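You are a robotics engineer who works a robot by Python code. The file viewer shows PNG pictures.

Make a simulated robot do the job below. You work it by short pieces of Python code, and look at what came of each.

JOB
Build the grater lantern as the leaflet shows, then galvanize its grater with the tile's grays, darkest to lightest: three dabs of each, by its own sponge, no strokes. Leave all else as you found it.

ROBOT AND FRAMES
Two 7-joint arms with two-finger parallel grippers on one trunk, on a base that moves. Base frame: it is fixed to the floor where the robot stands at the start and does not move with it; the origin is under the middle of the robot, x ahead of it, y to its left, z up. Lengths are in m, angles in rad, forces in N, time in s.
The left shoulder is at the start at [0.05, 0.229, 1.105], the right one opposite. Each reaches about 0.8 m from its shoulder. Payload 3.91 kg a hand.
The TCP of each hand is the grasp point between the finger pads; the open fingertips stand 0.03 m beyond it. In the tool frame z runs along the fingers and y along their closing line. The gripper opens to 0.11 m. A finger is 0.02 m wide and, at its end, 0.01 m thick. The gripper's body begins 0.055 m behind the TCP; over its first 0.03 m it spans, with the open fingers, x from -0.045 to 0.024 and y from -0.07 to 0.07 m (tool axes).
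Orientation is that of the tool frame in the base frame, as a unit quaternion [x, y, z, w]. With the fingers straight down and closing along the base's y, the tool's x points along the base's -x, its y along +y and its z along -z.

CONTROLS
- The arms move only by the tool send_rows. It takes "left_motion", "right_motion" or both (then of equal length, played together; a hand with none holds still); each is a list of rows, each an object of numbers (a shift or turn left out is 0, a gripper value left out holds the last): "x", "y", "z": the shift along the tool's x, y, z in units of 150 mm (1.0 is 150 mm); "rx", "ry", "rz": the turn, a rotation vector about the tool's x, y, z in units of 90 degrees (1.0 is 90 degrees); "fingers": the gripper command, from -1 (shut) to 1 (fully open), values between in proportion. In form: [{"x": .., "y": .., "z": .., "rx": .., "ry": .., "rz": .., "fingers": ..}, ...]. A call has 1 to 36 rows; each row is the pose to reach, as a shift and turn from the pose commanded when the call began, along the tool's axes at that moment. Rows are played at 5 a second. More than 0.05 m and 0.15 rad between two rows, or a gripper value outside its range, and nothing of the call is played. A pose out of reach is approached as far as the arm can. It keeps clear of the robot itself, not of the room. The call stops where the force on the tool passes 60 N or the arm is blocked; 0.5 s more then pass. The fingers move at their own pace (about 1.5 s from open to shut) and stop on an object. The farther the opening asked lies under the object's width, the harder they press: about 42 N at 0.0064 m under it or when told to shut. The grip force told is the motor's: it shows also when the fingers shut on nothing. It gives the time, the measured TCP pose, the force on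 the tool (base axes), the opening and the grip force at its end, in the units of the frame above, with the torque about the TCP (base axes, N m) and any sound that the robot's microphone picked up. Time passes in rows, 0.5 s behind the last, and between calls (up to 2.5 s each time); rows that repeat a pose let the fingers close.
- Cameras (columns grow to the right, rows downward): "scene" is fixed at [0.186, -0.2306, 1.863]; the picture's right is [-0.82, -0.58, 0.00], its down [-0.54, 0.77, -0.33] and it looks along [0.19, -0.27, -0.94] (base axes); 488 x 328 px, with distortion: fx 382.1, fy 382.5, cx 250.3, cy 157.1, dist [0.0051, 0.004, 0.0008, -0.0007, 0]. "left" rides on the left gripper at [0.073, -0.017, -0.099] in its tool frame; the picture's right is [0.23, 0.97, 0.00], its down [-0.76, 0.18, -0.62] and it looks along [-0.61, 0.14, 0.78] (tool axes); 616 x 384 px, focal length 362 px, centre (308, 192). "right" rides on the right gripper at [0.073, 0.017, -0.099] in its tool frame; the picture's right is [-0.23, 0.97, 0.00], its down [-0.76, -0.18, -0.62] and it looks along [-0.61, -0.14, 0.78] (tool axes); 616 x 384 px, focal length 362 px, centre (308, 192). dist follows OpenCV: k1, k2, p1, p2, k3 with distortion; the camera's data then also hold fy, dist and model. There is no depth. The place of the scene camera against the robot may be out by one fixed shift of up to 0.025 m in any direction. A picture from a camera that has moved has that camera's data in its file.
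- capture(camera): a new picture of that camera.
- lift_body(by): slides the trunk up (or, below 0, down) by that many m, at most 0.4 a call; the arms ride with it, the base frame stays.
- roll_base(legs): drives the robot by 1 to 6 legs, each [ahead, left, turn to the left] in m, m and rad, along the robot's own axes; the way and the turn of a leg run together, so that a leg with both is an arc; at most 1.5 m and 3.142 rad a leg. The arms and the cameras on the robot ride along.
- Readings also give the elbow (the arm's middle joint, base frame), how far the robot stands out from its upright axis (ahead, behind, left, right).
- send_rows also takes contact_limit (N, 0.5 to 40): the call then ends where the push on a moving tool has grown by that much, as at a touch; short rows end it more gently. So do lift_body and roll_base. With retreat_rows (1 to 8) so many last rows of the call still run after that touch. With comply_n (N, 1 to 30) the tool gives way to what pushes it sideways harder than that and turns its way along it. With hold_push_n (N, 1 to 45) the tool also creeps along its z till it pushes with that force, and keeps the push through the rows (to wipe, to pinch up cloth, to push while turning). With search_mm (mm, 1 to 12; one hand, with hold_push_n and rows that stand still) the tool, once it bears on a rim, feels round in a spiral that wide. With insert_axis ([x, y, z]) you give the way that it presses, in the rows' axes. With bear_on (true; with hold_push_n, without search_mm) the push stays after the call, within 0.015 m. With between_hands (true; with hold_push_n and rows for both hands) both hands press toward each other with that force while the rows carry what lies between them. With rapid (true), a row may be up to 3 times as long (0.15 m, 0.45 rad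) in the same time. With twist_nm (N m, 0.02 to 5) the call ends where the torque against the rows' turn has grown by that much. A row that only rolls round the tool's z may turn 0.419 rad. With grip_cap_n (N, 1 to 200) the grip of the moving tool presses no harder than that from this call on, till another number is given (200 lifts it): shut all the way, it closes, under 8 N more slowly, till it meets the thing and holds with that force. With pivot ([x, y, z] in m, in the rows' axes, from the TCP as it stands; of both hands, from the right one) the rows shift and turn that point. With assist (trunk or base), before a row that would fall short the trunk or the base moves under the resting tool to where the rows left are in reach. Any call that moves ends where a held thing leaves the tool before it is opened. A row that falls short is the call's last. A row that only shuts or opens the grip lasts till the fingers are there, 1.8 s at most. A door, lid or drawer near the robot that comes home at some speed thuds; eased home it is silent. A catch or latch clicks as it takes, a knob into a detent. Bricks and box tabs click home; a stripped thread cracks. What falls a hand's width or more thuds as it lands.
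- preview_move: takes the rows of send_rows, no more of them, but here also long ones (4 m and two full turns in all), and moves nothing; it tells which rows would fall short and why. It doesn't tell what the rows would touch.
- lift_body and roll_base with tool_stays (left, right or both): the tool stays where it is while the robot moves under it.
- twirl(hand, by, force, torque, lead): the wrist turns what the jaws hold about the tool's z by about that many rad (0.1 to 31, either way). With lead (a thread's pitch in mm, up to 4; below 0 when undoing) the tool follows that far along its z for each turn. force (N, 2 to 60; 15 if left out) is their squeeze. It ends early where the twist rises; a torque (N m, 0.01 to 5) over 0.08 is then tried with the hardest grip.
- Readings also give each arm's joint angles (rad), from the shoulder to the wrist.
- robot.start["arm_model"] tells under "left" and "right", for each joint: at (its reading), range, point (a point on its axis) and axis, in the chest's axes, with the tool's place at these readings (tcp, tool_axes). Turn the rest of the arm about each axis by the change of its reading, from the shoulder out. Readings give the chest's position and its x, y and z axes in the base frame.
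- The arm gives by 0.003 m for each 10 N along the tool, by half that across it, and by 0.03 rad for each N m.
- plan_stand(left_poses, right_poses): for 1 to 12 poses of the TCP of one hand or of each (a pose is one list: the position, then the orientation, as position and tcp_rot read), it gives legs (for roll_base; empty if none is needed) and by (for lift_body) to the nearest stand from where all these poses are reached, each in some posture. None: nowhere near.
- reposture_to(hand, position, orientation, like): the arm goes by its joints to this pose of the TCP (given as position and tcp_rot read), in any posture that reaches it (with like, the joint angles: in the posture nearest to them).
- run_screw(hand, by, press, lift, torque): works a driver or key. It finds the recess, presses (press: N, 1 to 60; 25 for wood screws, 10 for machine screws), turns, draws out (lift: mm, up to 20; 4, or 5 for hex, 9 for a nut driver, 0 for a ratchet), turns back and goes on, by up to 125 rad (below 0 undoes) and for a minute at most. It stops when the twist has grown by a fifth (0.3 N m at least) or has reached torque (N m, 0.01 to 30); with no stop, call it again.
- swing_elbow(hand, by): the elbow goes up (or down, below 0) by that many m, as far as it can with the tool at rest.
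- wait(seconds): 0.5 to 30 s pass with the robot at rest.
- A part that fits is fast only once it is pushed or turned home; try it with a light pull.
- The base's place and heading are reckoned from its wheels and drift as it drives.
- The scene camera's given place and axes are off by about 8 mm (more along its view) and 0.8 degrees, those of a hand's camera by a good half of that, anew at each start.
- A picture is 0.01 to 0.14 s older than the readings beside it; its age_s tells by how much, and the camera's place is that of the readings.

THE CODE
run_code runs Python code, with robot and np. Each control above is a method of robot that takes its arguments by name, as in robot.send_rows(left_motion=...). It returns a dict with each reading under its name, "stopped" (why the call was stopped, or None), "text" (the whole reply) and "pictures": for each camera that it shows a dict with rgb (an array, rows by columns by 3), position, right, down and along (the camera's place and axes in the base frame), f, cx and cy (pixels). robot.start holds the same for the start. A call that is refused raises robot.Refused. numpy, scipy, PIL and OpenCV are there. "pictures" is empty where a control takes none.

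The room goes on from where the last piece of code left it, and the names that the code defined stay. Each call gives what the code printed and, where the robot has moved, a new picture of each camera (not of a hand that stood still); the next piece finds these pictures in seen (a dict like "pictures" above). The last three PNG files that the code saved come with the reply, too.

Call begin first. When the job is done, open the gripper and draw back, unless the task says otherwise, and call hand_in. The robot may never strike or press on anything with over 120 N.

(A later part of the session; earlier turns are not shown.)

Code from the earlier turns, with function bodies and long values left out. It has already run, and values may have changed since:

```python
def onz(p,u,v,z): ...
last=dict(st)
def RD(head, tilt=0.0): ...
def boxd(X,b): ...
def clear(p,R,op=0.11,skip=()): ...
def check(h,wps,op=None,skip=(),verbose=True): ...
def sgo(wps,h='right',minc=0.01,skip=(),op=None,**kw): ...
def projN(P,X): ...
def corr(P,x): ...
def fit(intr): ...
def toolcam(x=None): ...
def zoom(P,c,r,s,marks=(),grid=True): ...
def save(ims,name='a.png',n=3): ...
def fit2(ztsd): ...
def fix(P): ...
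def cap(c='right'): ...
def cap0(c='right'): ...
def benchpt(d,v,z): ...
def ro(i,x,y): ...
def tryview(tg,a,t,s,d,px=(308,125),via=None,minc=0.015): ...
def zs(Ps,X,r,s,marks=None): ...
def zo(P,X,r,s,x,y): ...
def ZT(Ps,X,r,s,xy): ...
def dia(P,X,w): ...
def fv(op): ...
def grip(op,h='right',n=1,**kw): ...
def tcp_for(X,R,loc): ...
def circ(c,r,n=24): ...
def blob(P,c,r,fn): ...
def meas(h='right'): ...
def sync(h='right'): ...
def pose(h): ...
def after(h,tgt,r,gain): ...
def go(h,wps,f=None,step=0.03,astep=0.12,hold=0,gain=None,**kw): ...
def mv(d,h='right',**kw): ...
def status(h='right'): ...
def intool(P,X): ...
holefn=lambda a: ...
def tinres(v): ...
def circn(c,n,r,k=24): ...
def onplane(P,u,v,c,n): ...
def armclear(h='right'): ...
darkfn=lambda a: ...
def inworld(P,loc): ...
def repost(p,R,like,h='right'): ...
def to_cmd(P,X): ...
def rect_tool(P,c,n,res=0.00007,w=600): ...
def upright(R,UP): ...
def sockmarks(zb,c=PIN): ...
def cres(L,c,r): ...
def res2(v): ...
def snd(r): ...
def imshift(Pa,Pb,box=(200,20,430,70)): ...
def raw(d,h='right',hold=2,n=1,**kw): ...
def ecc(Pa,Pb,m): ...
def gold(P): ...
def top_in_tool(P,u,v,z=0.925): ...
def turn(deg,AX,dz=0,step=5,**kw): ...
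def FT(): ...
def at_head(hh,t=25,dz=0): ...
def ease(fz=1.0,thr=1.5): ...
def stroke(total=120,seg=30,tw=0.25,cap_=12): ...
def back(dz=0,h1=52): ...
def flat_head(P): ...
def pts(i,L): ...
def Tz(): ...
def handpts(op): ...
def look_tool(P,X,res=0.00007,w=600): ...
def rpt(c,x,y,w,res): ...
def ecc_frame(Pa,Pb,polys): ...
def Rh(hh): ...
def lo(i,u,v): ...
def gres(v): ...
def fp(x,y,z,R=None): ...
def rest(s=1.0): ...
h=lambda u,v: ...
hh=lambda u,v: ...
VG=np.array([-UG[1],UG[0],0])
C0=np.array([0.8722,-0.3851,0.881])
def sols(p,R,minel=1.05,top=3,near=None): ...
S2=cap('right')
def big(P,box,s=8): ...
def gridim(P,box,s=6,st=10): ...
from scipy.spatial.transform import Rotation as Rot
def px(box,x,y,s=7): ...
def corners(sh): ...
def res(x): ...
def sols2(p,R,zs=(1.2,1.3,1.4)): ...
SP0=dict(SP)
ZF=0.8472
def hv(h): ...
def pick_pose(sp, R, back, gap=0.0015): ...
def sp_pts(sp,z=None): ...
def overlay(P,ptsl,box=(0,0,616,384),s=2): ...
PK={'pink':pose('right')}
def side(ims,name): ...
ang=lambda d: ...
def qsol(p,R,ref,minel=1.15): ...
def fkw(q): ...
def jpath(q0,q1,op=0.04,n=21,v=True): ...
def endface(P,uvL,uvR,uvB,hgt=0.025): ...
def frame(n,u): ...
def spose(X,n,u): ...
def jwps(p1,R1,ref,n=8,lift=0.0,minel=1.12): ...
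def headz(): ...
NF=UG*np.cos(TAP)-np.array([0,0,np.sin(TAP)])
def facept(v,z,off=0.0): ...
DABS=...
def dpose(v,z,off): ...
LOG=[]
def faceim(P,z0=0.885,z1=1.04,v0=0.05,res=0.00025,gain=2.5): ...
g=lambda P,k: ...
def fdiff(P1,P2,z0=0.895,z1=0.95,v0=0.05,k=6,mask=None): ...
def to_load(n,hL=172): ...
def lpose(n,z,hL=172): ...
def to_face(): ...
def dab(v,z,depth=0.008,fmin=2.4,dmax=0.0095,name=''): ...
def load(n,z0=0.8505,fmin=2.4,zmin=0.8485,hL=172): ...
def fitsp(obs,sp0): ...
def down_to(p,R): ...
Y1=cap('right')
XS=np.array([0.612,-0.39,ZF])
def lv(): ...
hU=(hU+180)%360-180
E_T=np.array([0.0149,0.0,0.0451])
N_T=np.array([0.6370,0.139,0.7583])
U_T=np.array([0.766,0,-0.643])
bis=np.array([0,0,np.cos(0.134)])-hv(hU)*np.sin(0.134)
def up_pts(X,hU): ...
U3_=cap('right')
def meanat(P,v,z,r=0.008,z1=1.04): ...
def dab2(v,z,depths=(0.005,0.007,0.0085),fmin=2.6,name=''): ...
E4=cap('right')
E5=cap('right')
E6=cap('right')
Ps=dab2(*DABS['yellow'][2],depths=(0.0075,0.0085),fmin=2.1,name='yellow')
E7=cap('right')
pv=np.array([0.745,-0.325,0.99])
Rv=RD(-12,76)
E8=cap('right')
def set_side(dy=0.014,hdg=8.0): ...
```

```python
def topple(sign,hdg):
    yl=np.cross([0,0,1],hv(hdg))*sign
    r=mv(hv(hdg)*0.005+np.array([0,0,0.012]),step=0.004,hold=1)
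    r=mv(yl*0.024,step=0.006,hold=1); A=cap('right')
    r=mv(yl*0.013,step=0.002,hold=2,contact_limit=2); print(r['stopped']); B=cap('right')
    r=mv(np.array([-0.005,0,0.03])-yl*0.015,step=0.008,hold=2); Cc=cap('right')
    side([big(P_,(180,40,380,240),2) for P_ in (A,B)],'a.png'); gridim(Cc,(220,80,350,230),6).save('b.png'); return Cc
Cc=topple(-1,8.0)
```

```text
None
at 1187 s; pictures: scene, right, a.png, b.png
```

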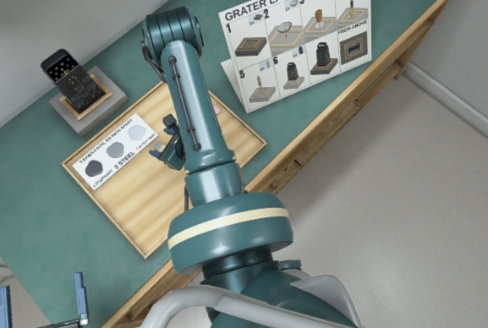

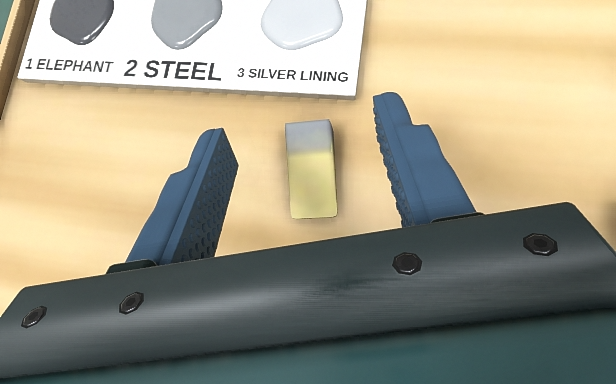

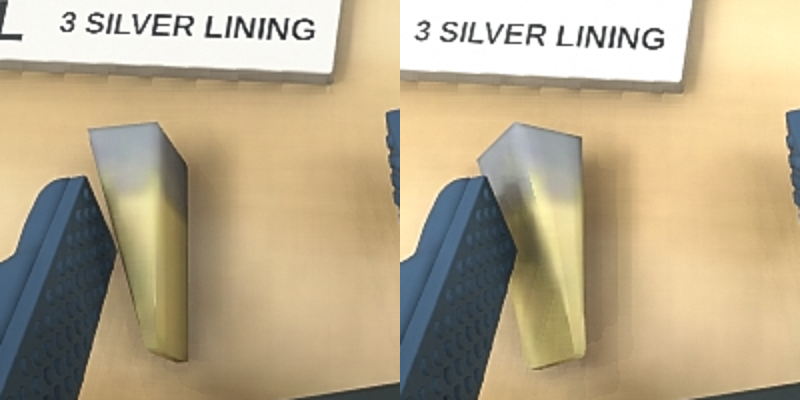

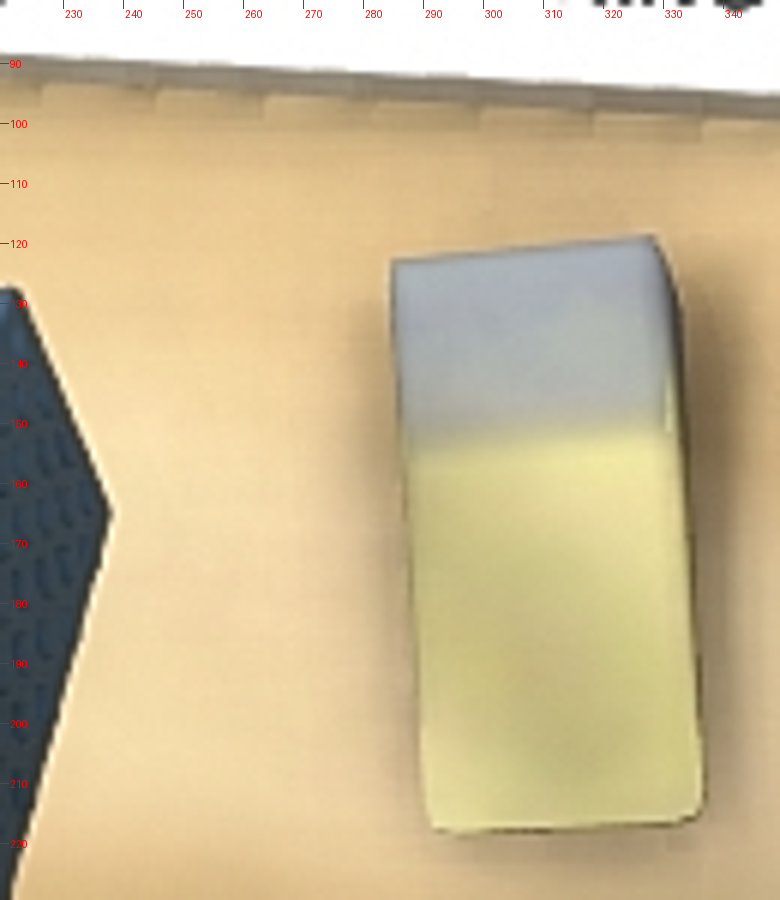

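```python
spK=fitsp([(Cc,'TL',(284.5,122.5)),(Cc,'TR',(328.5,118.3)),(Cc,'tl',(290.5,218.5)),(Cc,'tr',(337,216.3))],(0.62,-0.40,0))
def pick_back(spK):
    RK=RD(spK[2],-15); pK=pick_pose(spK,RK,0.026,gap=0.0012)
    grip(0.044)
    r=sgo([(np.array([0.60,spK[1],0.95]),RD(spK[2],45))],op=0.044)
    w=jwps(pK+np.array([0,0,0.04]),RK,[-0.9,2.3,-0.7,1.7,-0.2,0.65,0.0],n=10)
    r=sgo(w,op=0.044,hold=2); print(last['right_joint angles'],armclear())
    K1=cap('right'); ims=[overlay(K1,[sp_pts(spK)],(230,0,370,170),3)]
    r=down_to(pK,RK)
    ims.append(big(cap('right'),(230,20,370,190),3))
    if r['stopped']: side(ims,'a.png'); return
    grip(0.026); grip(0.018); rest(1.5); status('right')
    r=mv([0,0,0.02],step=0.005,hold=2); status('right'); ims.append(big(cap('right'),(230,20,370,190),3))
    side(ims,'a.png')
pick_back(spK)
```

```text
fit [ 0.6275 -0.3984  1.796 ] rms 0.57
open 0.0454 grip 0.0
q1 [-0.72  2.16 -0.75  1.68 -0.16  0.58 -0.13] [ 0.55 -0.37  1.38] 0.41 min head z 0.873
[-0.824, 2.215, -0.733, 1.681, 0.045, 0.571, -0.283] (0.124, 'grater')
STOPPED: stopped in row 6 (right hand): the force on the tool changed by as much as was asked; the commanded pose now lies on the row's line, as far along as the tool got
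stopped in row 6 (right hand): the force on the tool changed by as much as was asked; the commanded pose now lies on the row's line, as far along as the tool got
right p [ 0.6088 -0.3989  0.8793] cmd [ 0.6088 -0.3989  0.8793] z [-0.2594 -0.0077 -0.9657] F [0.3, 0.9, 0.0] T [-0.02, 0.0, 0.02] open 0.044 grip 0.0 t 1194.9 el [0.5643, -0.3577, 1.3492]
at 1195 s; pictures: scene, right, a.png
```

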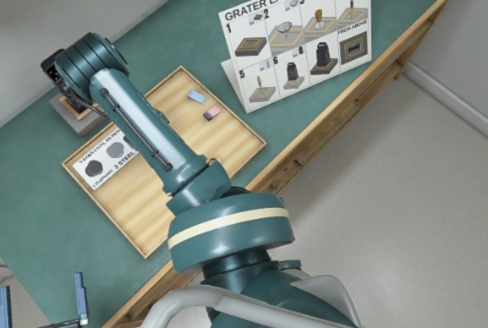

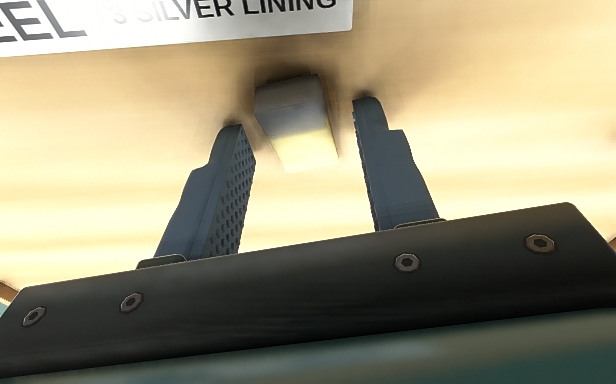

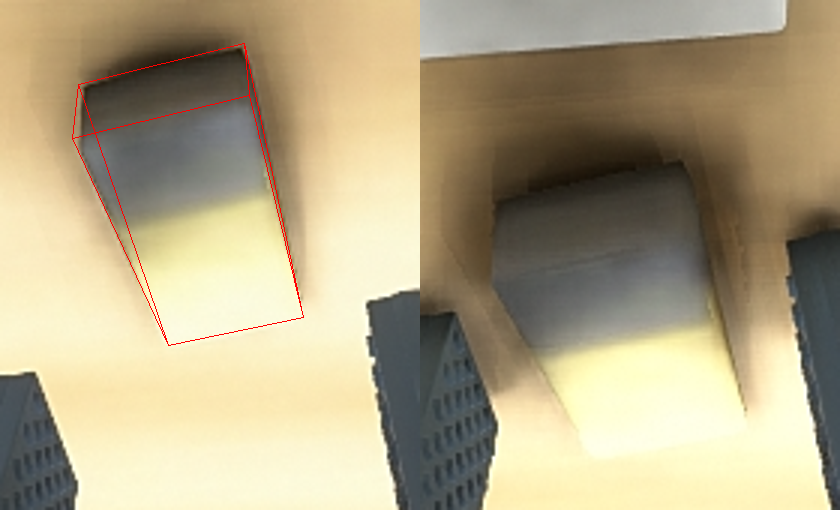

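```python
r=mv([-0.001,0,0.0012],hold=2)
grip(0.026); grip(0.018); rest(1.5); status('right')
r=mv([0,0,0.02],step=0.005,hold=2); status('right'); A=cap('right')
RO=RD(SP0['yellow'][2],-15); pO=pick_pose(SP0['yellow'],RO,0.0285,gap=0.002)
w=[(np.array([0.565,-0.48,0.915]),RD(42,-17)),(np.array([0.50,-0.54,0.915]),RD(70,-16)),(pO+np.array([0,0,0.025]),RO)]
print(check('right',w+[(pO,RO)],op=0.036,skip=('bench',)))
if last['right_grasp_force']>0.5:
    r=sgo(w,op=0.02,hold=2,astep=0.09); status('right'); print(last['right_joint angles'],armclear())
B=cap('right'); side([big(A,(230,20,370,190),3),overlay(B,[sp_pts(SP0['yellow'])],(230,20,370,190),3)],'a.png')
```

```text
open 0.026 grip 0.1
open 0.0175 grip 1.5
right p [ 0.608  -0.3981  0.8803] cmd [ 0.6078 -0.3989  0.8805] z [-0.2592 -0.0083 -0.9658] F [0.3, -1.1, -0.5] T [-0.02, 0.04, 0.03] open 0.0175 grip 1.0 t 1199.5 el [0.5635, -0.3564, 1.3485]
right p [ 0.6078 -0.3993  0.9007] cmd [ 0.6078 -0.3989  0.9005] z [-0.259  -0.0075 -0.9659] F [0.0, -0.1, 0.1] T [0.01, -0.01, 0.03] open 0.0174 grip 1.2 t 1201.0 el [0.5571, -0.3562, 1.3665]
clear 0.035 rings | every row is in reach 
(True, (0.035240662945656066, 'rings'))
right p [ 0.4785 -0.5589  0.9055] cmd [ 0.4795 -0.5596  0.9057] z [-0.054  -0.2528 -0.966 ] F [0.2, -0.2, -0.1] T [0.01, 0.0, -0.03] open 0.0174 grip 0.7 t 1204.8 el [0.538, -0.4201, 1.3698]
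[-0.611, 2.047, -1.292, 2.03, -0.712, -0.169, -1.164] (0.135, 'leaf4')
at 1205 s; pictures: scene, right, a.png
```

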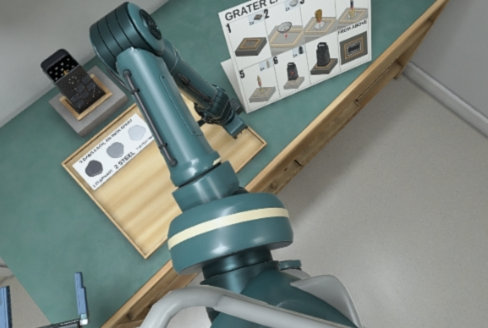

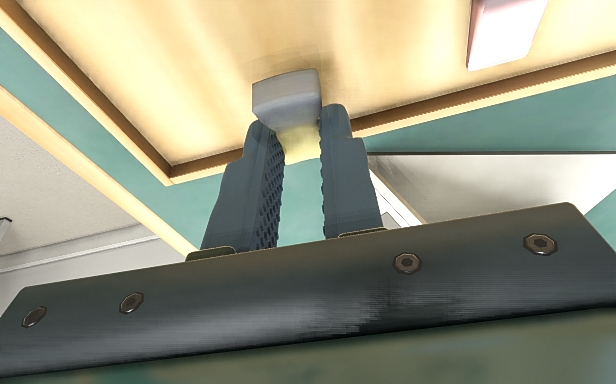

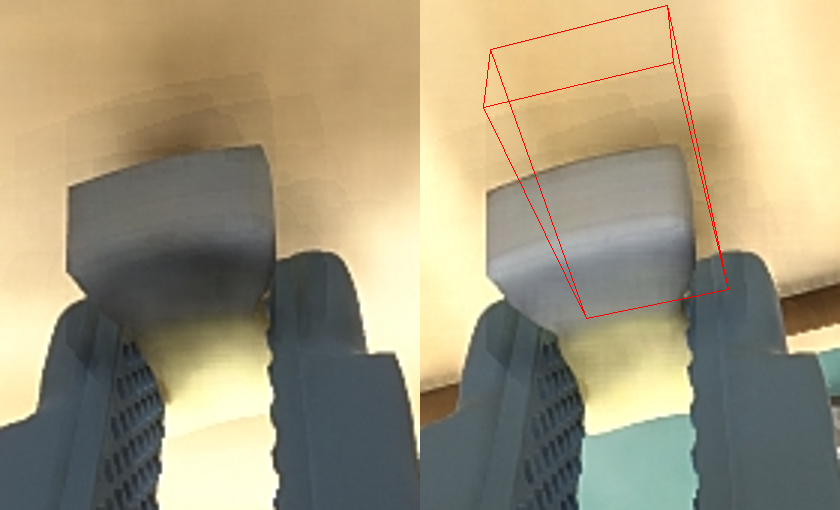

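```python
pO,RO=PK['yellow']; pO=pO+np.array([0,0,0.0005])
r=go('right',[(pO+np.array([0,0,0.02]),RO)],hold=0)
down_to(pO,RO)
grip(0.026); grip(0.04)
r=mv([0,0,0.04],step=0.006,hold=2); status('right'); print(last['right_joint angles'],armclear())
K3=cap('right'); side([overlay(K3,[sp_pts(SP0['yellow'])],(200,0,400,160),3),overlay(Y1,[sp_pts(SP0['yellow'])],(200,0,400,160),3)],'a.png')
for t in (-15,0,15,25,30,35):
    RB=RD(SP0['blue'][2],t); pB=pick_pose(SP0['blue'],RB,0.024,gap=0.0014); print(t,clear(pB,RB,0.044,skip=('bench',))); sols2(pB,RB,zs=(1.3,1.36))
```

```text
None
right p [ 0.4809 -0.5579  0.8809] cmd [ 0.4805 -0.5574  0.8807] z [-0.0532 -0.2533 -0.9659] F [-0.2, -1.0, 0.5] T [0.01, 0.01, -0.01] open 0.0175 grip 1.3 t 1207.8 el [0.5453, -0.4142, 1.3433]
open 0.0257 grip 0.0
open 0.0399 grip 0.1
right p [ 0.4813 -0.5582  0.9203] cmd [ 0.4805 -0.5574  0.9207] z [-0.0522 -0.2511 -0.9665] F [0.1, 0.4, 0.9] T [0.0, -0.01, 0.0] open 0.0399 grip 0.0 t 1211.1 el [0.5318, -0.4161, 1.3874]
[-0.536, 2.087, -1.353, 2.056, -0.747, -0.143, -1.148] (0.14, 'leaf5')
-15 (0.04795235300265613, 'leaf3')
   br 1  | el[ 0.53 -0.47  1.29] q[-0.26  0.84 -0.58] M0.58 | el[ 0.53 -0.47  1.29] q[-0.26  0.84 -0.58] M0.58
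   br -1  | el[ 0.52 -0.48  1.29] q[ 2.77 -0.85  2.62] M0.09 | el[ 0.52 -0.48  1.29] q[ 2.77 -0.85  2.62] M0.09
0 (0.027325059056134665, 'leaf5')
   br 1  | el[ 0.45 -0.55  1.3 ] q[-0.9   0.63 -0.29] M0.38 | el[ 0.51 -0.49  1.32] q[-0.01  0.48 -0.85] M0.76
   br -1  | el[ 0.45 -0.55  1.3 ] q[ 2.24 -0.63  2.85] M0.15 | el[ 0.53 -0.46  1.32] q[-2.81 -0.5   2.07] M0.05
15 (0.00155349771662458, 'leaf4')
   br 1  | el[ 0.56 -0.41  1.3 ] q[ 1.6   0.72 -2.06] M0.01 | el[ 0.48 -0.51  1.34] q[ 0.72  0.28 -1.66] M0.62
   br -1  | el[ 0.56 -0.41  1.3 ] q[-1.55 -0.72  1.08] M0.01 | el[ 0.48 -0.51  1.34] q[-2.42 -0.28  1.48] M0.44
25 (-0.006391336765735667, 'leaf3')
   br 1  | el[ 0.55 -0.43  1.3 ] q[ 1.85  0.82 -2.36] M0.09 | el[ 0.48 -0.52  1.33] q[ 1.47  0.4  -2.42] M0.47
   br -1  | el[ 0.55 -0.43  1.3 ] q[-1.29 -0.82  0.79] M0.09 | el[ 0.48 -0.52  1.33] q[-1.67 -0.4   0.72] M0.47
30 (-0.008183302491976949, 'leaf3')
   br 1  | el[ 0.54 -0.45  1.3 ] q[ 1.93  0.87 -2.48] M0.20 | el[ 0.46 -0.53  1.33] q[ 1.6   0.44 -2.62] M0.30
   br -1  | el[ 0.54 -0.45  1.3 ] q[-1.22 -0.87  0.66] M0.20 | el[ 0.46 -0.53  1.33] q[-1.54 -0.44  0.52] M0.30
35 (-0.007932342690334493, 'leaf3')
   br 1  | el[ 0.38 -0.59  1.3 ] q[ 1.32  0.19 -2.7 ] M0.08 | el[ 0.46 -0.54  1.32] q[ 1.73  0.57 -2.74] M0.21
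   br -1  | el[ 0.38 -0.59  1.3 ] q[-1.82 -0.19  0.44] M0.08 | el[ 0.46 -0.54  1.32] q[-1.41 -0.57  0.4 ] M0.21
at 1211 s; pictures: scene, right, a.png
```

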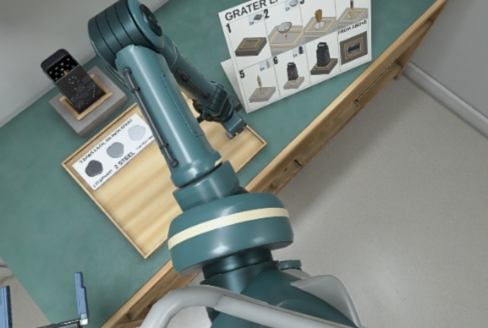

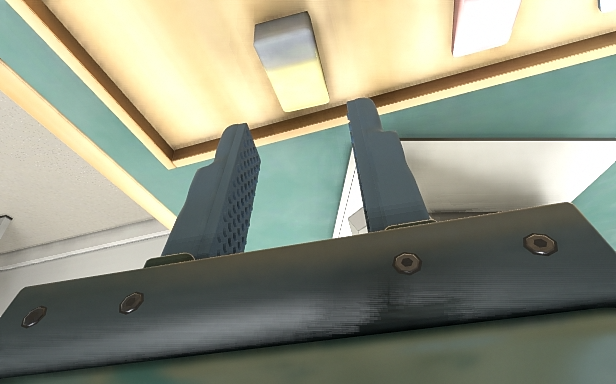

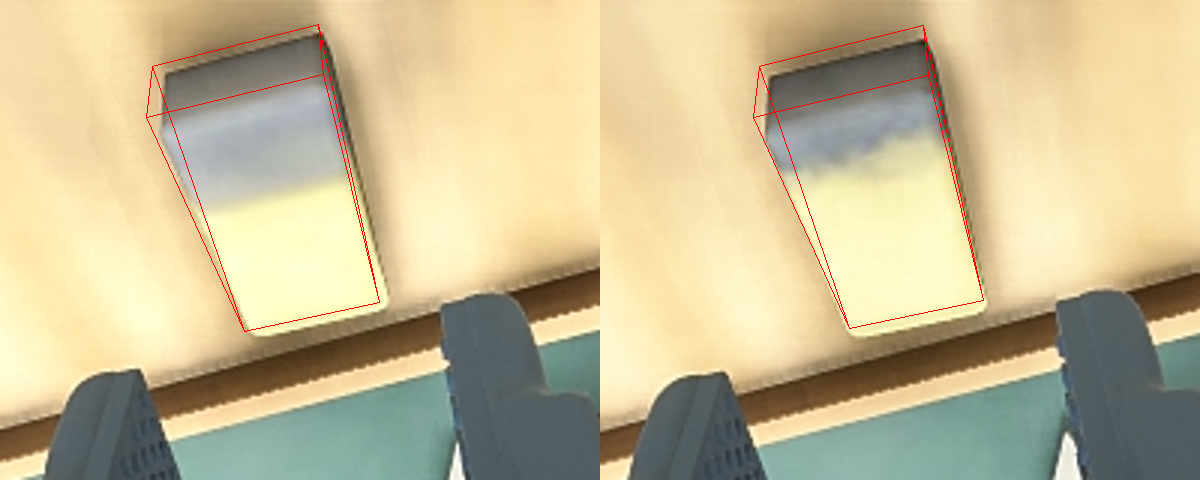

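```python
a_=onz(S2,*hh(117,103),0.857); b_=onz(S2,*hh(1085,196),0.857); print(a_,b_, onz(S2,*hh(135,112),ZF))
rn=np.cross([0,0,1],(a_-b_)/np.linalg.norm(a_-b_)); print(rn)
RB=RD(SP0['blue'][2],-15); pB=pick_pose(SP0['blue'],RB,0.025,gap=0.0016)
for op in (0.034,0.04):
    print(op,[round(float((pB+RB.apply([x,op/2+0.012,z])-a_)@rn),4) for x in (-0.01,0.01) for z in (0.03,0.018)])
grip(0.035)
w=[(np.array([0.55,-0.53,0.935]),RD(55,-17)),(np.array([0.62,-0.55,0.93]),RD(25,-17)),(pB+np.array([0,0,0.03]),RB)]
print(check('right',w+[(pB,RB)],op=0.035,skip=('bench',)))
r=sgo(w,op=0.035,hold=2,astep=0.09); status('right'); print(last['right_joint angles'],armclear())
B1=cap('right'); overlay(B1,[sp_pts(SP0['blue'])],(200,0,440,180),4).save('a.png')
```

```text
[ 0.7355 -0.6304  0.857 ] [ 0.391  -0.5826  0.857 ] [ 0.7365 -0.6301  0.8472]
[ 0.1372  0.9905 -0.    ]
0.034 [0.0019, 0.0029, 0.0082, 0.0093]
0.04 [-0.001, 0.0001, 0.0054, 0.0064]
open 0.0348 grip 0.0
clear 0.047 leaf4 | every row is in reach 
(True, (0.04728093359192262, 'leaf4'))
right p [ 0.643  -0.5812  0.9116] cmd [ 0.6415 -0.5817  0.9107] z [-0.2542 -0.0477 -0.966 ] F [-0.8, -0.1, -0.8] T [-0.08, 0.0, 0.01] open 0.0348 grip 0.1 t 1215.0 el [0.5293, -0.4587, 1.3208]
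[-0.49, 1.831, -1.112, 1.154, -0.175, 0.848, -0.627] (0.099, 'leaf7')
at 1215 s; pictures: scene, right, a.png
```

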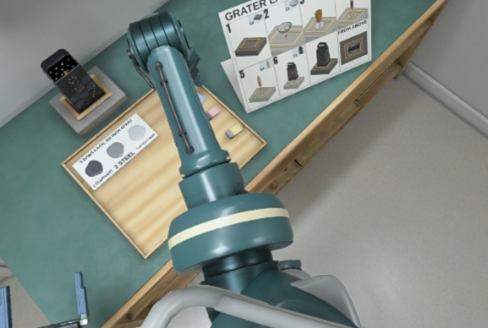

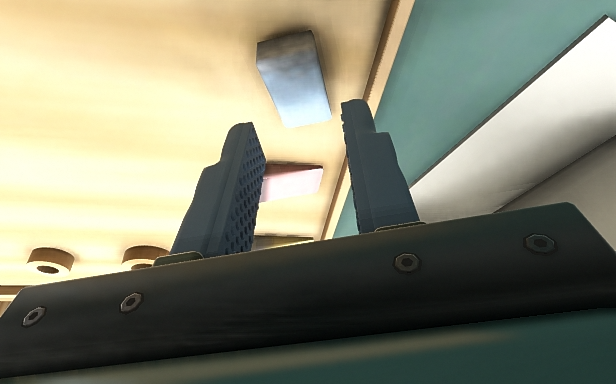

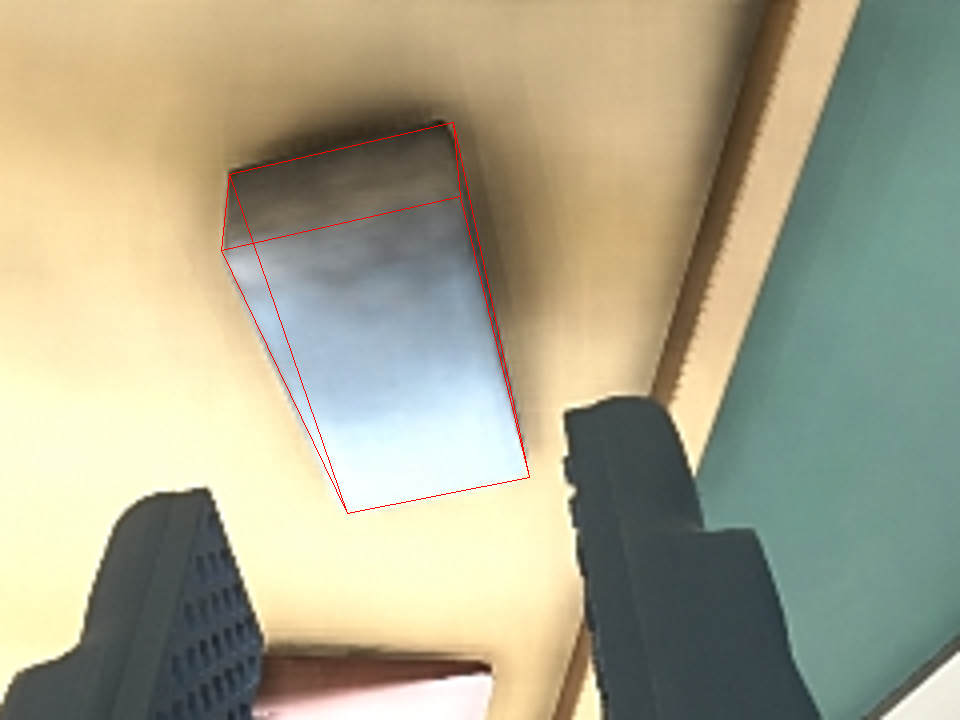

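```python
pB=pick_pose(SP0['blue'],RB,0.0235,gap=0.0016)+np.cross([0,0,1],hv(SP0['blue'][2]))*0.0014
r=go('right',[(pB+np.array([0,0,0.018]),RB)],step=0.006,hold=1,contact_limit=2.5)
r=go('right',[(pB,RB)],step=0.002,hold=2,contact_limit=2); print(r['stopped']); status('right'); print(pB)
ims=[big(cap('right'),(230,20,400,190),3)]
if pose('right')[0][2]<pB[2]+0.002:
    grip(0.026); grip(0.018); rest(1.5); status('right'); PK['blue']=pose('right')
    r=mv([0,0,0.022],step=0.005,hold=2); status('right'); ims.append(big(cap('right'),(230,20,400,190),3))
side(ims,'a.png')
```

```text
None
right p [ 0.6425 -0.5809  0.8797] cmd [ 0.6421 -0.5803  0.8804] z [-0.2544 -0.0482 -0.9659] F [-0.1, 0.4, 0.4] T [0.0, -0.01, 0.01] open 0.0348 grip 0.1 t 1218.7 el [0.5279, -0.4745, 1.295]
[ 0.6421 -0.5803  0.8804]
open 0.026 grip 0.0
open 0.0176 grip 1.8
right p [ 0.6424 -0.581   0.8798] cmd [ 0.6421 -0.5803  0.8804] z [-0.2544 -0.0482 -0.9659] F [-0.3, -1.3, -0.1] T [0.03, 0.0, -0.02] open 0.0176 grip 1.0 t 1222.0 el [0.5279, -0.4745, 1.295]
right p [ 0.6431 -0.5807  0.9014] cmd [ 0.6421 -0.5803  0.9024] z [-0.2545 -0.0476 -0.9659] F [-0.4, -0.1, -0.7] T [-0.02, 0.02, 0.05] open 0.0176 grip 1.2 t 1223.5 el [0.5272, -0.4625, 1.3171]
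at 1224 s; pictures: scene, right, a.png
```

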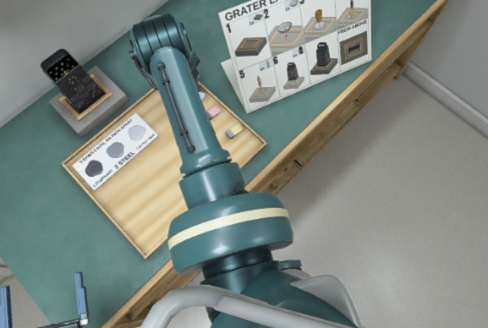

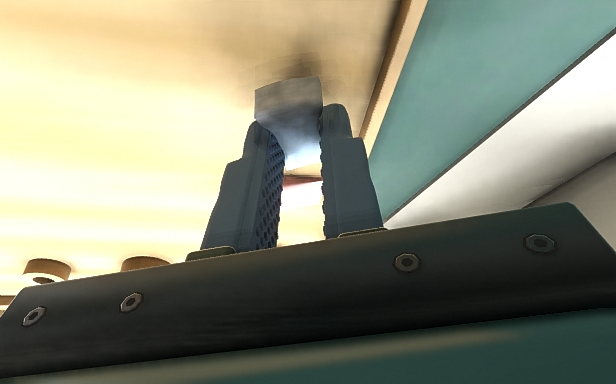

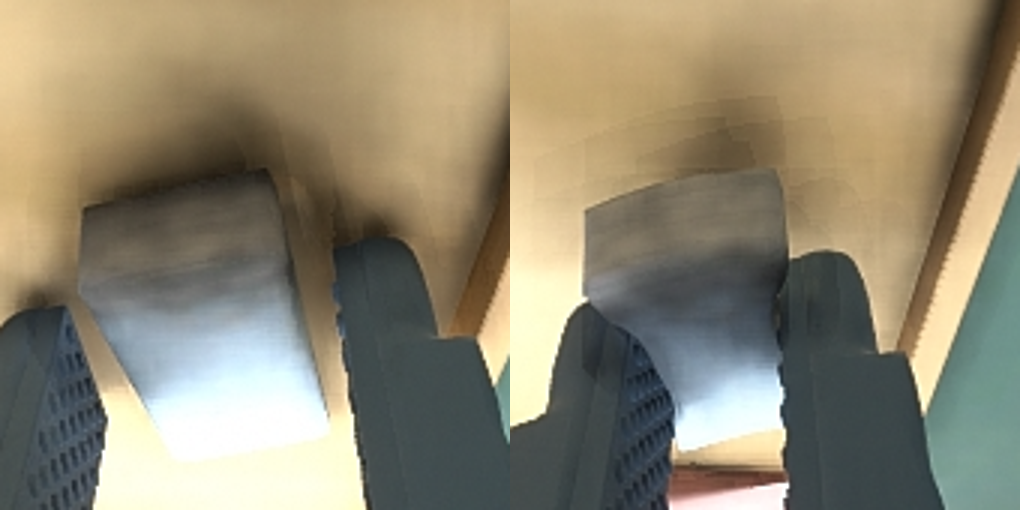

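```python
spI=(0.625,-0.40,0.0); RI=RD(0,-15); pI=pick_pose(spI,RI,0.0235,gap=0.0018)
w=[(np.array([0.63,-0.53,0.915]),RD(8,-15)),(pI+np.array([0,0,0.025]),RI)]
r=sgo(w,op=0.02,hold=2,astep=0.09); status('right'); print(last['right_joint angles'],armclear())
down_to(pI,RI)
grip(0.026); grip(0.044)
r=mv([0,0,0.045],step=0.008,hold=1)
R3=RD(0,50); p3=pick_pose(spI,R3,0.0185,gap=0.001)
w=jwps(p3+np.array([-0.004,0,0.035]),R3,[-0.4,1.76,-1.1,2.2,-0.38,-1.28,-0.3],n=10,lift=0.02)
r=sgo(w,op=0.044,hold=2); status('right'); print(last['right_joint angles'],armclear())
B2=cap('right'); side([overlay(B2,[sp_pts(spI)],(250,80,370,220),5),gridim(B2,(250,80,370,220),5)],'b.png')
```

```text
right p [ 0.6074 -0.3996  0.9061] cmd [ 0.6087 -0.3999  0.9057] z [-0.2568 -0.005  -0.9665] F [0.9, -0.2, -0.4] T [-0.03, 0.02, -0.02] open 0.0176 grip 1.2 t 1225.6 el [0.5483, -0.3847, 1.3677]
[-0.745, 2.112, -0.703, 1.663, -0.213, 0.559, -0.061] (0.124, 'grater')
None
right p [ 0.6102 -0.4012  0.8792] cmd [ 0.6093 -0.4     0.8806] z [-0.2619  0.0016 -0.9651] F [-0.1, -0.4, -0.1] T [-0.02, 0.02, 0.0] open 0.0176 grip 1.9 t 1228.2 el [0.5529, -0.3876, 1.3473]
open 0.0257 grip 0.2
open 0.0436 grip 0.1
q1 [-0.57  1.79 -0.99  2.22 -0.42 -1.28 -0.25] [ 0.53 -0.46  1.31] 0.3 min head z 0.883
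right p [ 0.5812 -0.4024  0.9096] cmd [ 0.5795 -0.4     0.9101] z [ 0.7648  0.0001 -0.6443] F [-0.3, -0.9, -0.8] T [0.02, -0.03, -0.02] open 0.0436 grip 0.1 t 1233.8 el [0.5223, -0.4771, 1.3096]
[-0.33, 1.768, -1.189, 2.213, -0.431, -1.25, -0.3] (0.117, 'rings')
at 1234 s; pictures: scene, right, b.png
```

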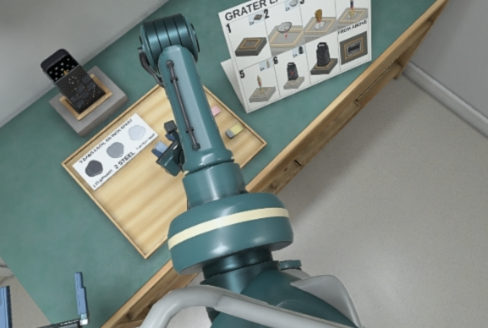

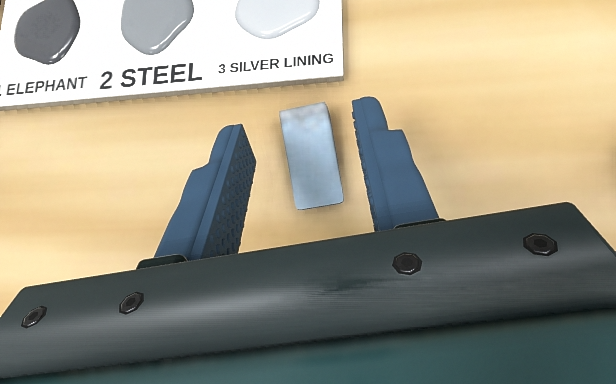

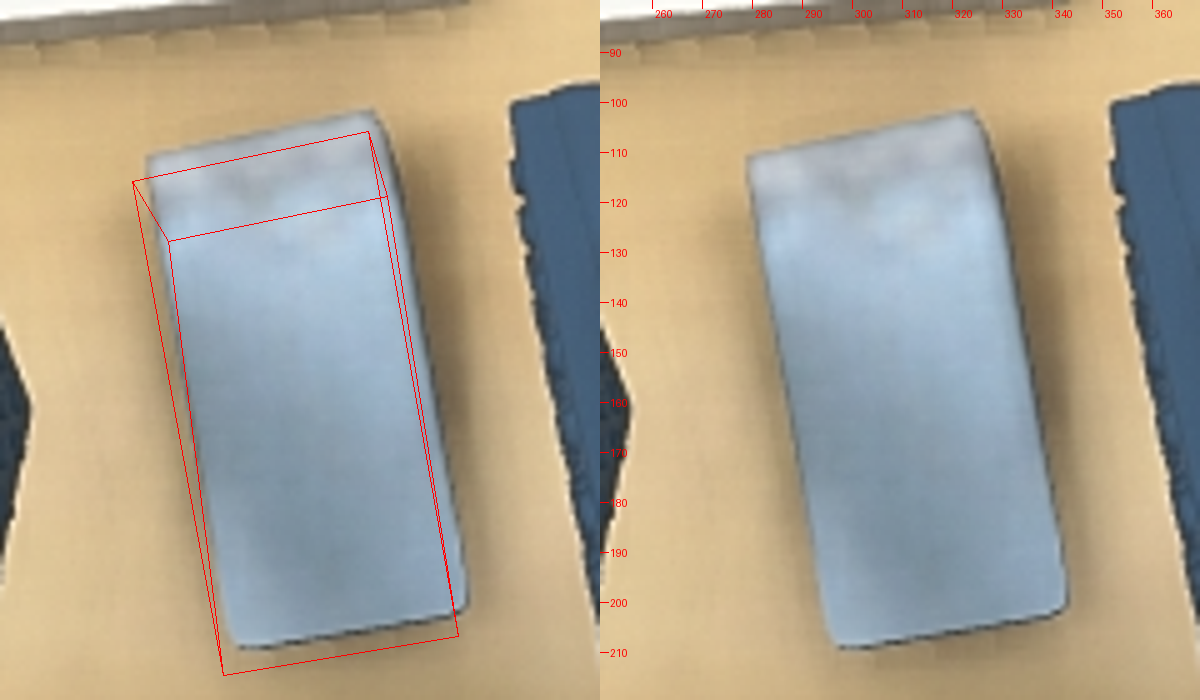

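```python
s1=fitsp([(B2,'TL',(279,111)),(B2,'TR',(324.5,101)),(B2,'tl',(295.5,210.3)),(B2,'tr',(343.5,201.7))],spI)
spJ=((s1[0]+0.6281)/2,(s1[1]-0.3996)/2,s1[2])
R3=RD(spJ[2],50); p3=pick_pose(spJ,R3,0.0195,gap=0.001)
r=down_to(p3,R3)
if r['stopped']: mv([0,0,0.001],hold=1)
ims=[gridim(cap('right'),(240,50,360,210),3)]
grip(0.026); grip(0.019); grip(0.013); rest(1.5); status('right'); A=cap('right'); ims.append(gridim(A,(240,50,360,210),3))
PK['blue_slant']=pose('right')
r=mv([0,0,0.015],step=0.005,hold=3); status('right'); B=cap('right'); ims.append(gridim(B,(240,50,360,210),3))
side(ims,'a.png')
FACE_G=(E_T.copy(),N_T.copy(),U_T.copy())
```

```text
fit [ 0.6273 -0.4014 -0.057 ] rms 0.55
None
right p [ 0.586  -0.4008  0.875 ] cmd [ 0.5852 -0.4004  0.8751] z [ 0.7648 -0.0004 -0.6442] F [-0.4, 0.3, 0.2] T [-0.02, -0.03, -0.01] open 0.0436 grip 0.0 t 1236.8 el [0.5198, -0.4825, 1.2731]
open 0.0257 grip 0.1
open 0.0171 grip 0.8
open 0.013 grip 1.5
right p [ 0.5857 -0.4007  0.8752] cmd [ 0.5852 -0.4004  0.8751] z [ 0.765  -0.0004 -0.6441] F [-0.8, -0.5, 0.3] T [0.0, 0.0, 0.02] open 0.013 grip 1.7 t 1241.5 el [0.5198, -0.4825, 1.2731]
right p [ 0.5856 -0.4008  0.8893] cmd [ 0.5852 -0.4004  0.8901] z [ 0.7648 -0.0001 -0.6443] F [0.1, -0.3, -0.7] T [0.0, -0.03, 0.01] open 0.0129 grip 1.7 t 1243.0 el [0.5179, -0.4789, 1.2902]
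at 1243 s; pictures: scene, right, a.png
```

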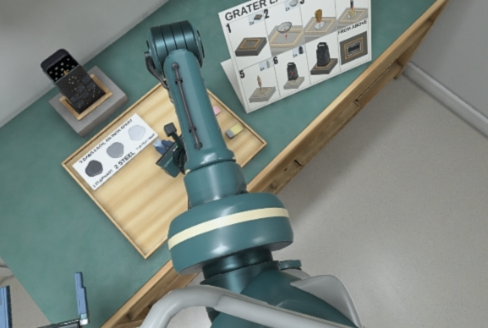

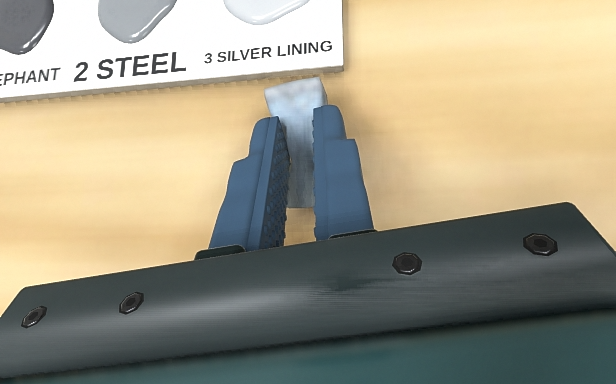

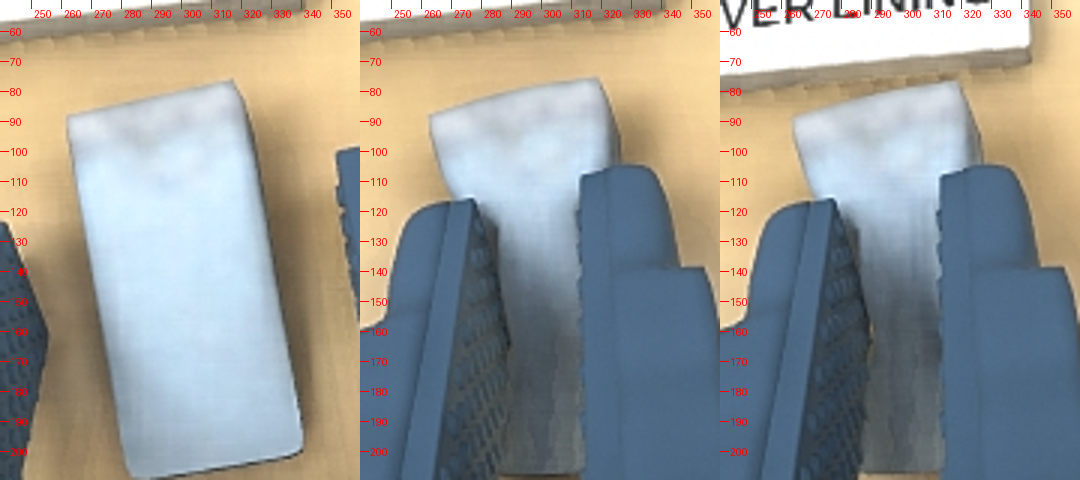

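```python
E_T=np.array([0.0116,0,0.0449])+0.0008*np.array([0.6428,0,0.766]); N_T=np.array([0.6428,0,0.766]); U_T=np.array([0.766,0,-0.6428])
r=mv([0.01,0,0.05],step=0.01,hold=1)
pS,RS=spose(XS+[0,0,0.035],[0,0,-1],hv(-95))
w=jwps(pS,RS,[-0.3,1.9,-0.9,1.8,0.5,0.8,0.6],n=10,lift=0.01)
r=sgo(w,op=0.02,hold=2); status('right'); print(last['right_joint angles'],armclear())
r=go('right',[spose(XS+[0,0,0.008],[0,0,-1],hv(-95))],step=0.006,hold=2,contact_limit=2)
F0,T0=rest(1.5); ims=[lv()]; ir=[big(cap('right'),(250,55,350,160),3)]
r=go('right',[spose(XS+[0,0,0.0003],[0,0,-1],hv(-95))],step=0.002,hold=2,contact_limit=2); F,T=rest(1.5); print(F-F0)
ims.append(lv()); ir.append(big(cap('right'),(250,55,350,160),3))
for op in (0.018,0.024,0.04):
    grip(op)
    if op!=0.018: ims.append(lv()); ir.append(big(cap('right'),(250,55,350,160),3))
U1=cap('right')
side(ims,'a.png'); side(ir,'b.png'); gridim(U1,(250,60,360,225),5).save('c.png')
```

```text
q1 [-0.29  1.91 -1.32  1.61  0.88  0.9   0.29] [ 0.52 -0.46  1.35] 0.65 min head z 0.882
right p [ 0.6107 -0.4104  0.9245] cmd [ 0.6103 -0.4099  0.9249] z [ 0.0571  0.6413 -0.7652] F [-1.2, 0.4, 0.3] T [0.0, -0.01, 0.02] open 0.0129 grip 1.0 t 1249.2 el [0.5388, -0.43, 1.3468]
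[-0.648, 1.957, -1.115, 1.606, 1.061, 1.018, 0.201] (0.098, 'leaf6')
[-0.03  0.08  0.39]
open 0.0178 grip 0.9
open 0.024 grip 0.2
open 0.0401 grip 0.1
at 1257 s; pictures: scene, right, a.png, b.png, c.png
```

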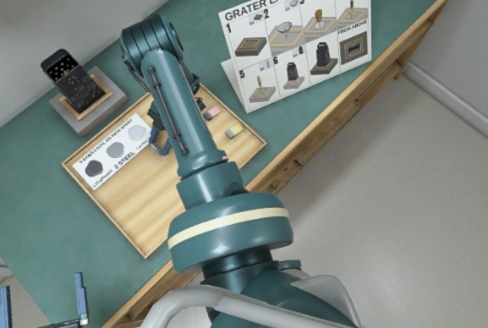

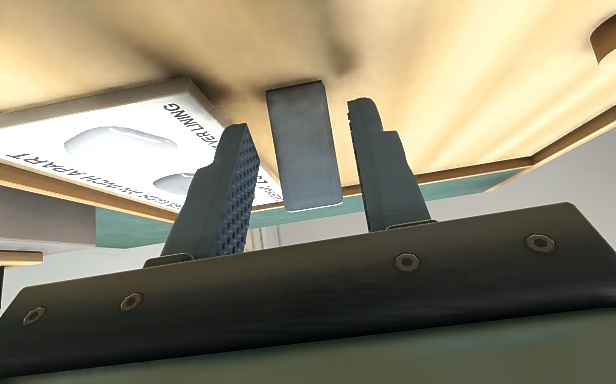

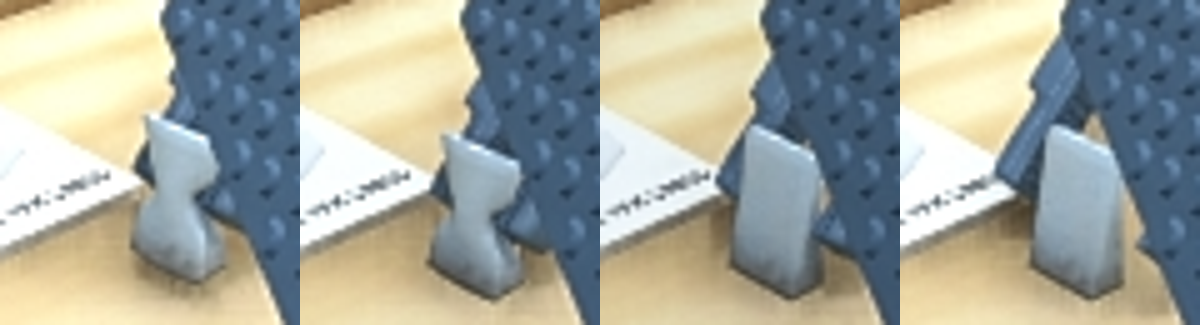

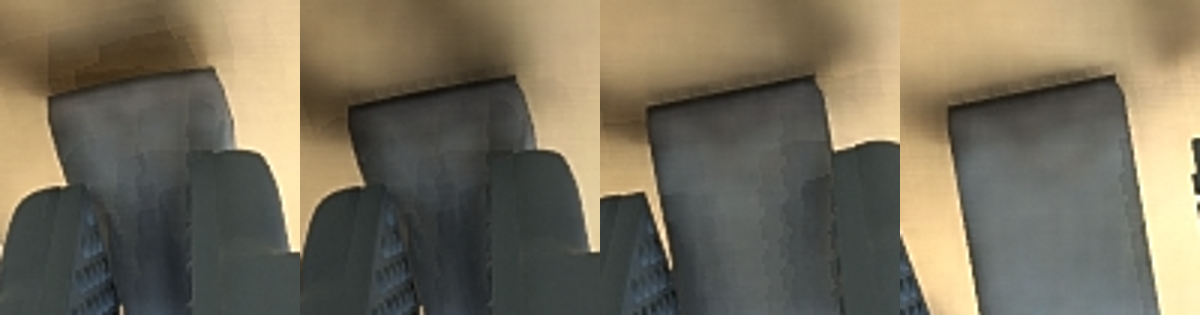

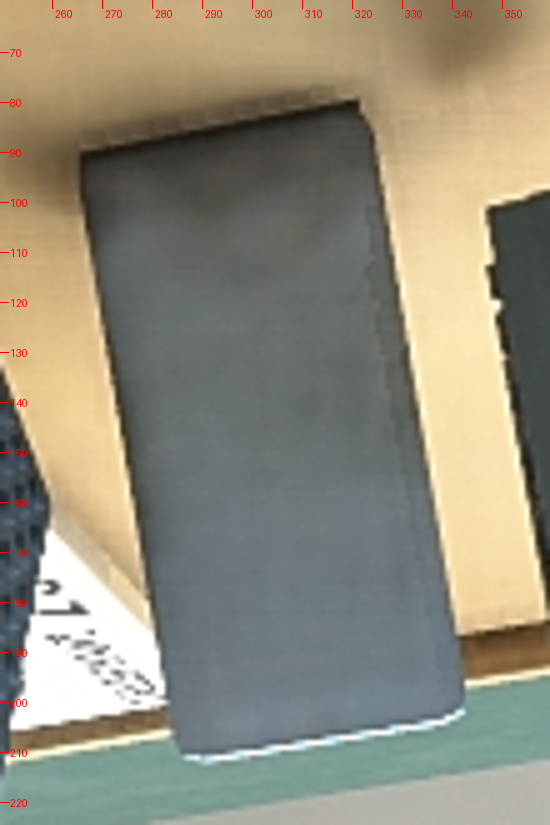

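```python
p,R=pose('right')
r=go('right',[(p-R.apply([0,0,0.03])+np.array([0,0,0.01]),R),(p-R.apply([0,0,0.04])+np.array([0,0,0.06]),R)],step=0.012,hold=1)
E_T,N_T,U_T=[x.copy() for x in FACE_G]
pG,RG=PK['yellow_up']; pG=pG+hv(hU)*0.001
w=jwps(pG+np.array([0,0,0.083]),RG,[0.2,1.7,-1.0,2.2,0.1,-0.9,2.3],n=10,lift=0.015)
r=sgo(w,op=0.04,hold=1); print(last['right_joint angles'],armclear())
r=sgo([(pG+bis*0.043,RG)],op=0.04,hold=2,step=0.012); U2=cap('right')
r=go('right',[(pG,RG)],step=0.006,hold=2,contact_limit=2); print(r['stopped']); status('right')
U4=cap('right'); side([gridim(U3_,(220,30,380,230),4),gridim(U4,(220,30,380,230),4)],'a.png')
```

```text
q1 [ 0.18  2.   -1.3   2.38  0.18 -1.04  2.37] [ 0.49 -0.49  1.38] 0.14 min head z 0.933
[0.346, 1.995, -1.421, 2.382, 0.195, -1.045, 2.281] (0.204, 'rings')
None
right p [ 0.5964 -0.3843  0.8923] cmd [ 0.5956 -0.383   0.8936] z [ 0.6255 -0.1818 -0.7587] F [0.9, 0.2, 0.2] T [0.0, 0.02, 0.01] open 0.0401 grip 0.0 t 1268.0 el [0.5081, -0.5007, 1.2996]
at 1268 s; pictures: scene, right, a.png
```

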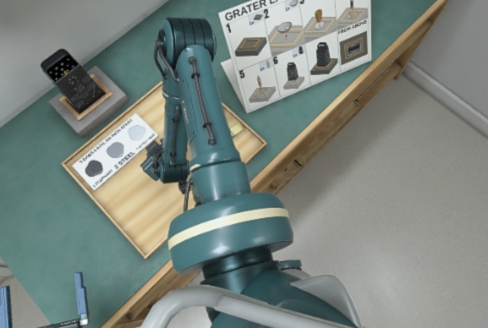

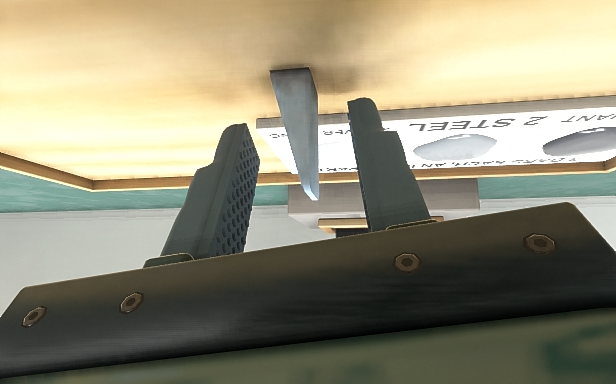

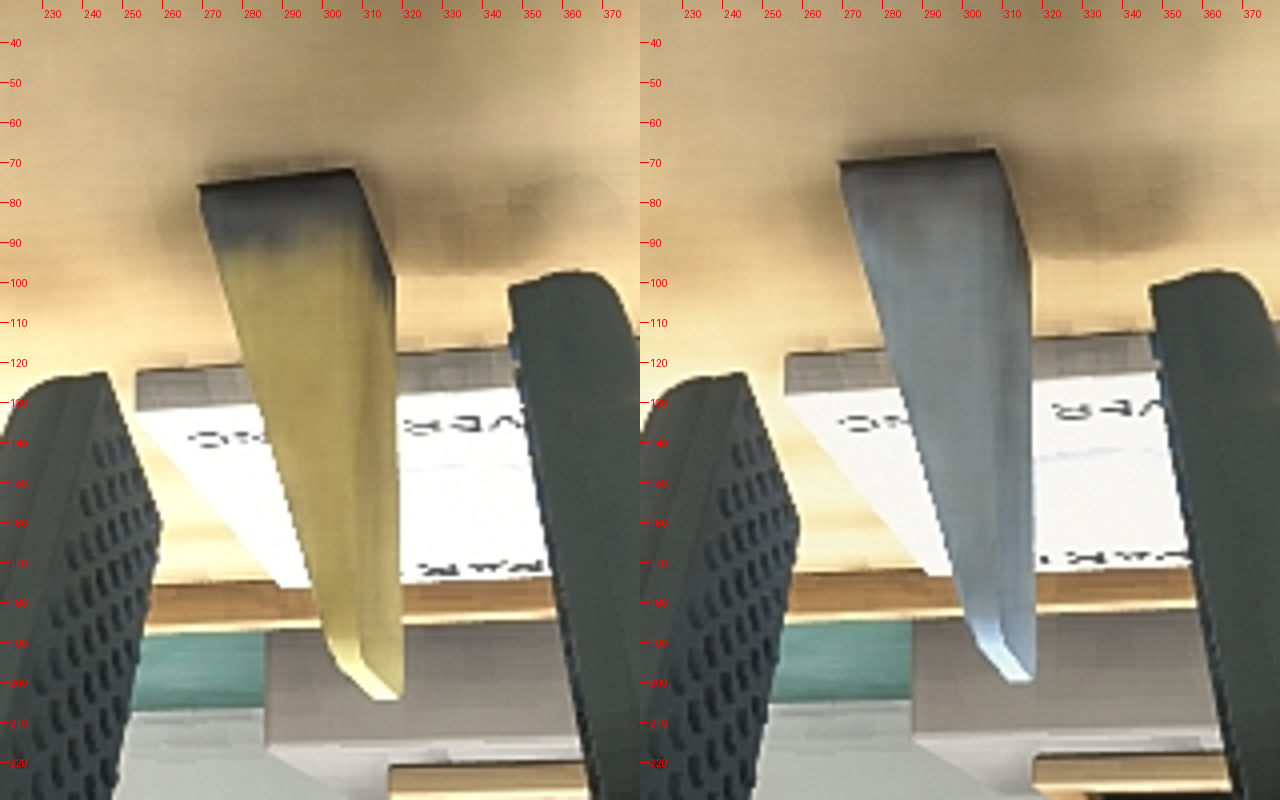

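```python
grip(0.016); grip(0.011); grip(0.0052); F,T=rest(1.5); status('right')
r=mv([0,0,0.04],step=0.006,hold=2); status('right')
B=cap('right')
if last['right_grasp_force']>2:
    r=sgo([lpose('blue',0.90)],op=0.006,hold=2,step=0.02); print(last['right_joint angles'],armclear())
    r=go('right',[lpose('blue',0.872)],step=0.008,hold=2); A=cap('right')
    side([gridim(B,(250,45,340,145),5),big(A,(210,0,370,150),4)],'a.png')
```

```text
open 0.0154 grip 0.1
open 0.0093 grip 1.0
open 0.0058 grip 3.3
right p [ 0.5964 -0.3843  0.8924] cmd [ 0.5956 -0.383   0.8936] z [ 0.6254 -0.1828 -0.7586] F [-0.4, 0.1, -0.5] T [0.0, -0.01, 0.02] open 0.0058 grip 3.5 t 1272.3 el [0.5081, -0.5007, 1.2996]
right p [ 0.5966 -0.3835  0.9329] cmd [ 0.5956 -0.383   0.9336] z [ 0.6251 -0.1806 -0.7593] F [-0.3, -0.2, -0.1] T [-0.01, -0.04, 0.02] open 0.0058 grip 3.1 t 1274.2 el [0.4935, -0.5053, 1.3344]
[0.353, 1.852, -1.319, 2.04, 0.361, -0.89, 2.098] (0.18, 'rings')
at 1277 s; pictures: scene, right, a.png
```

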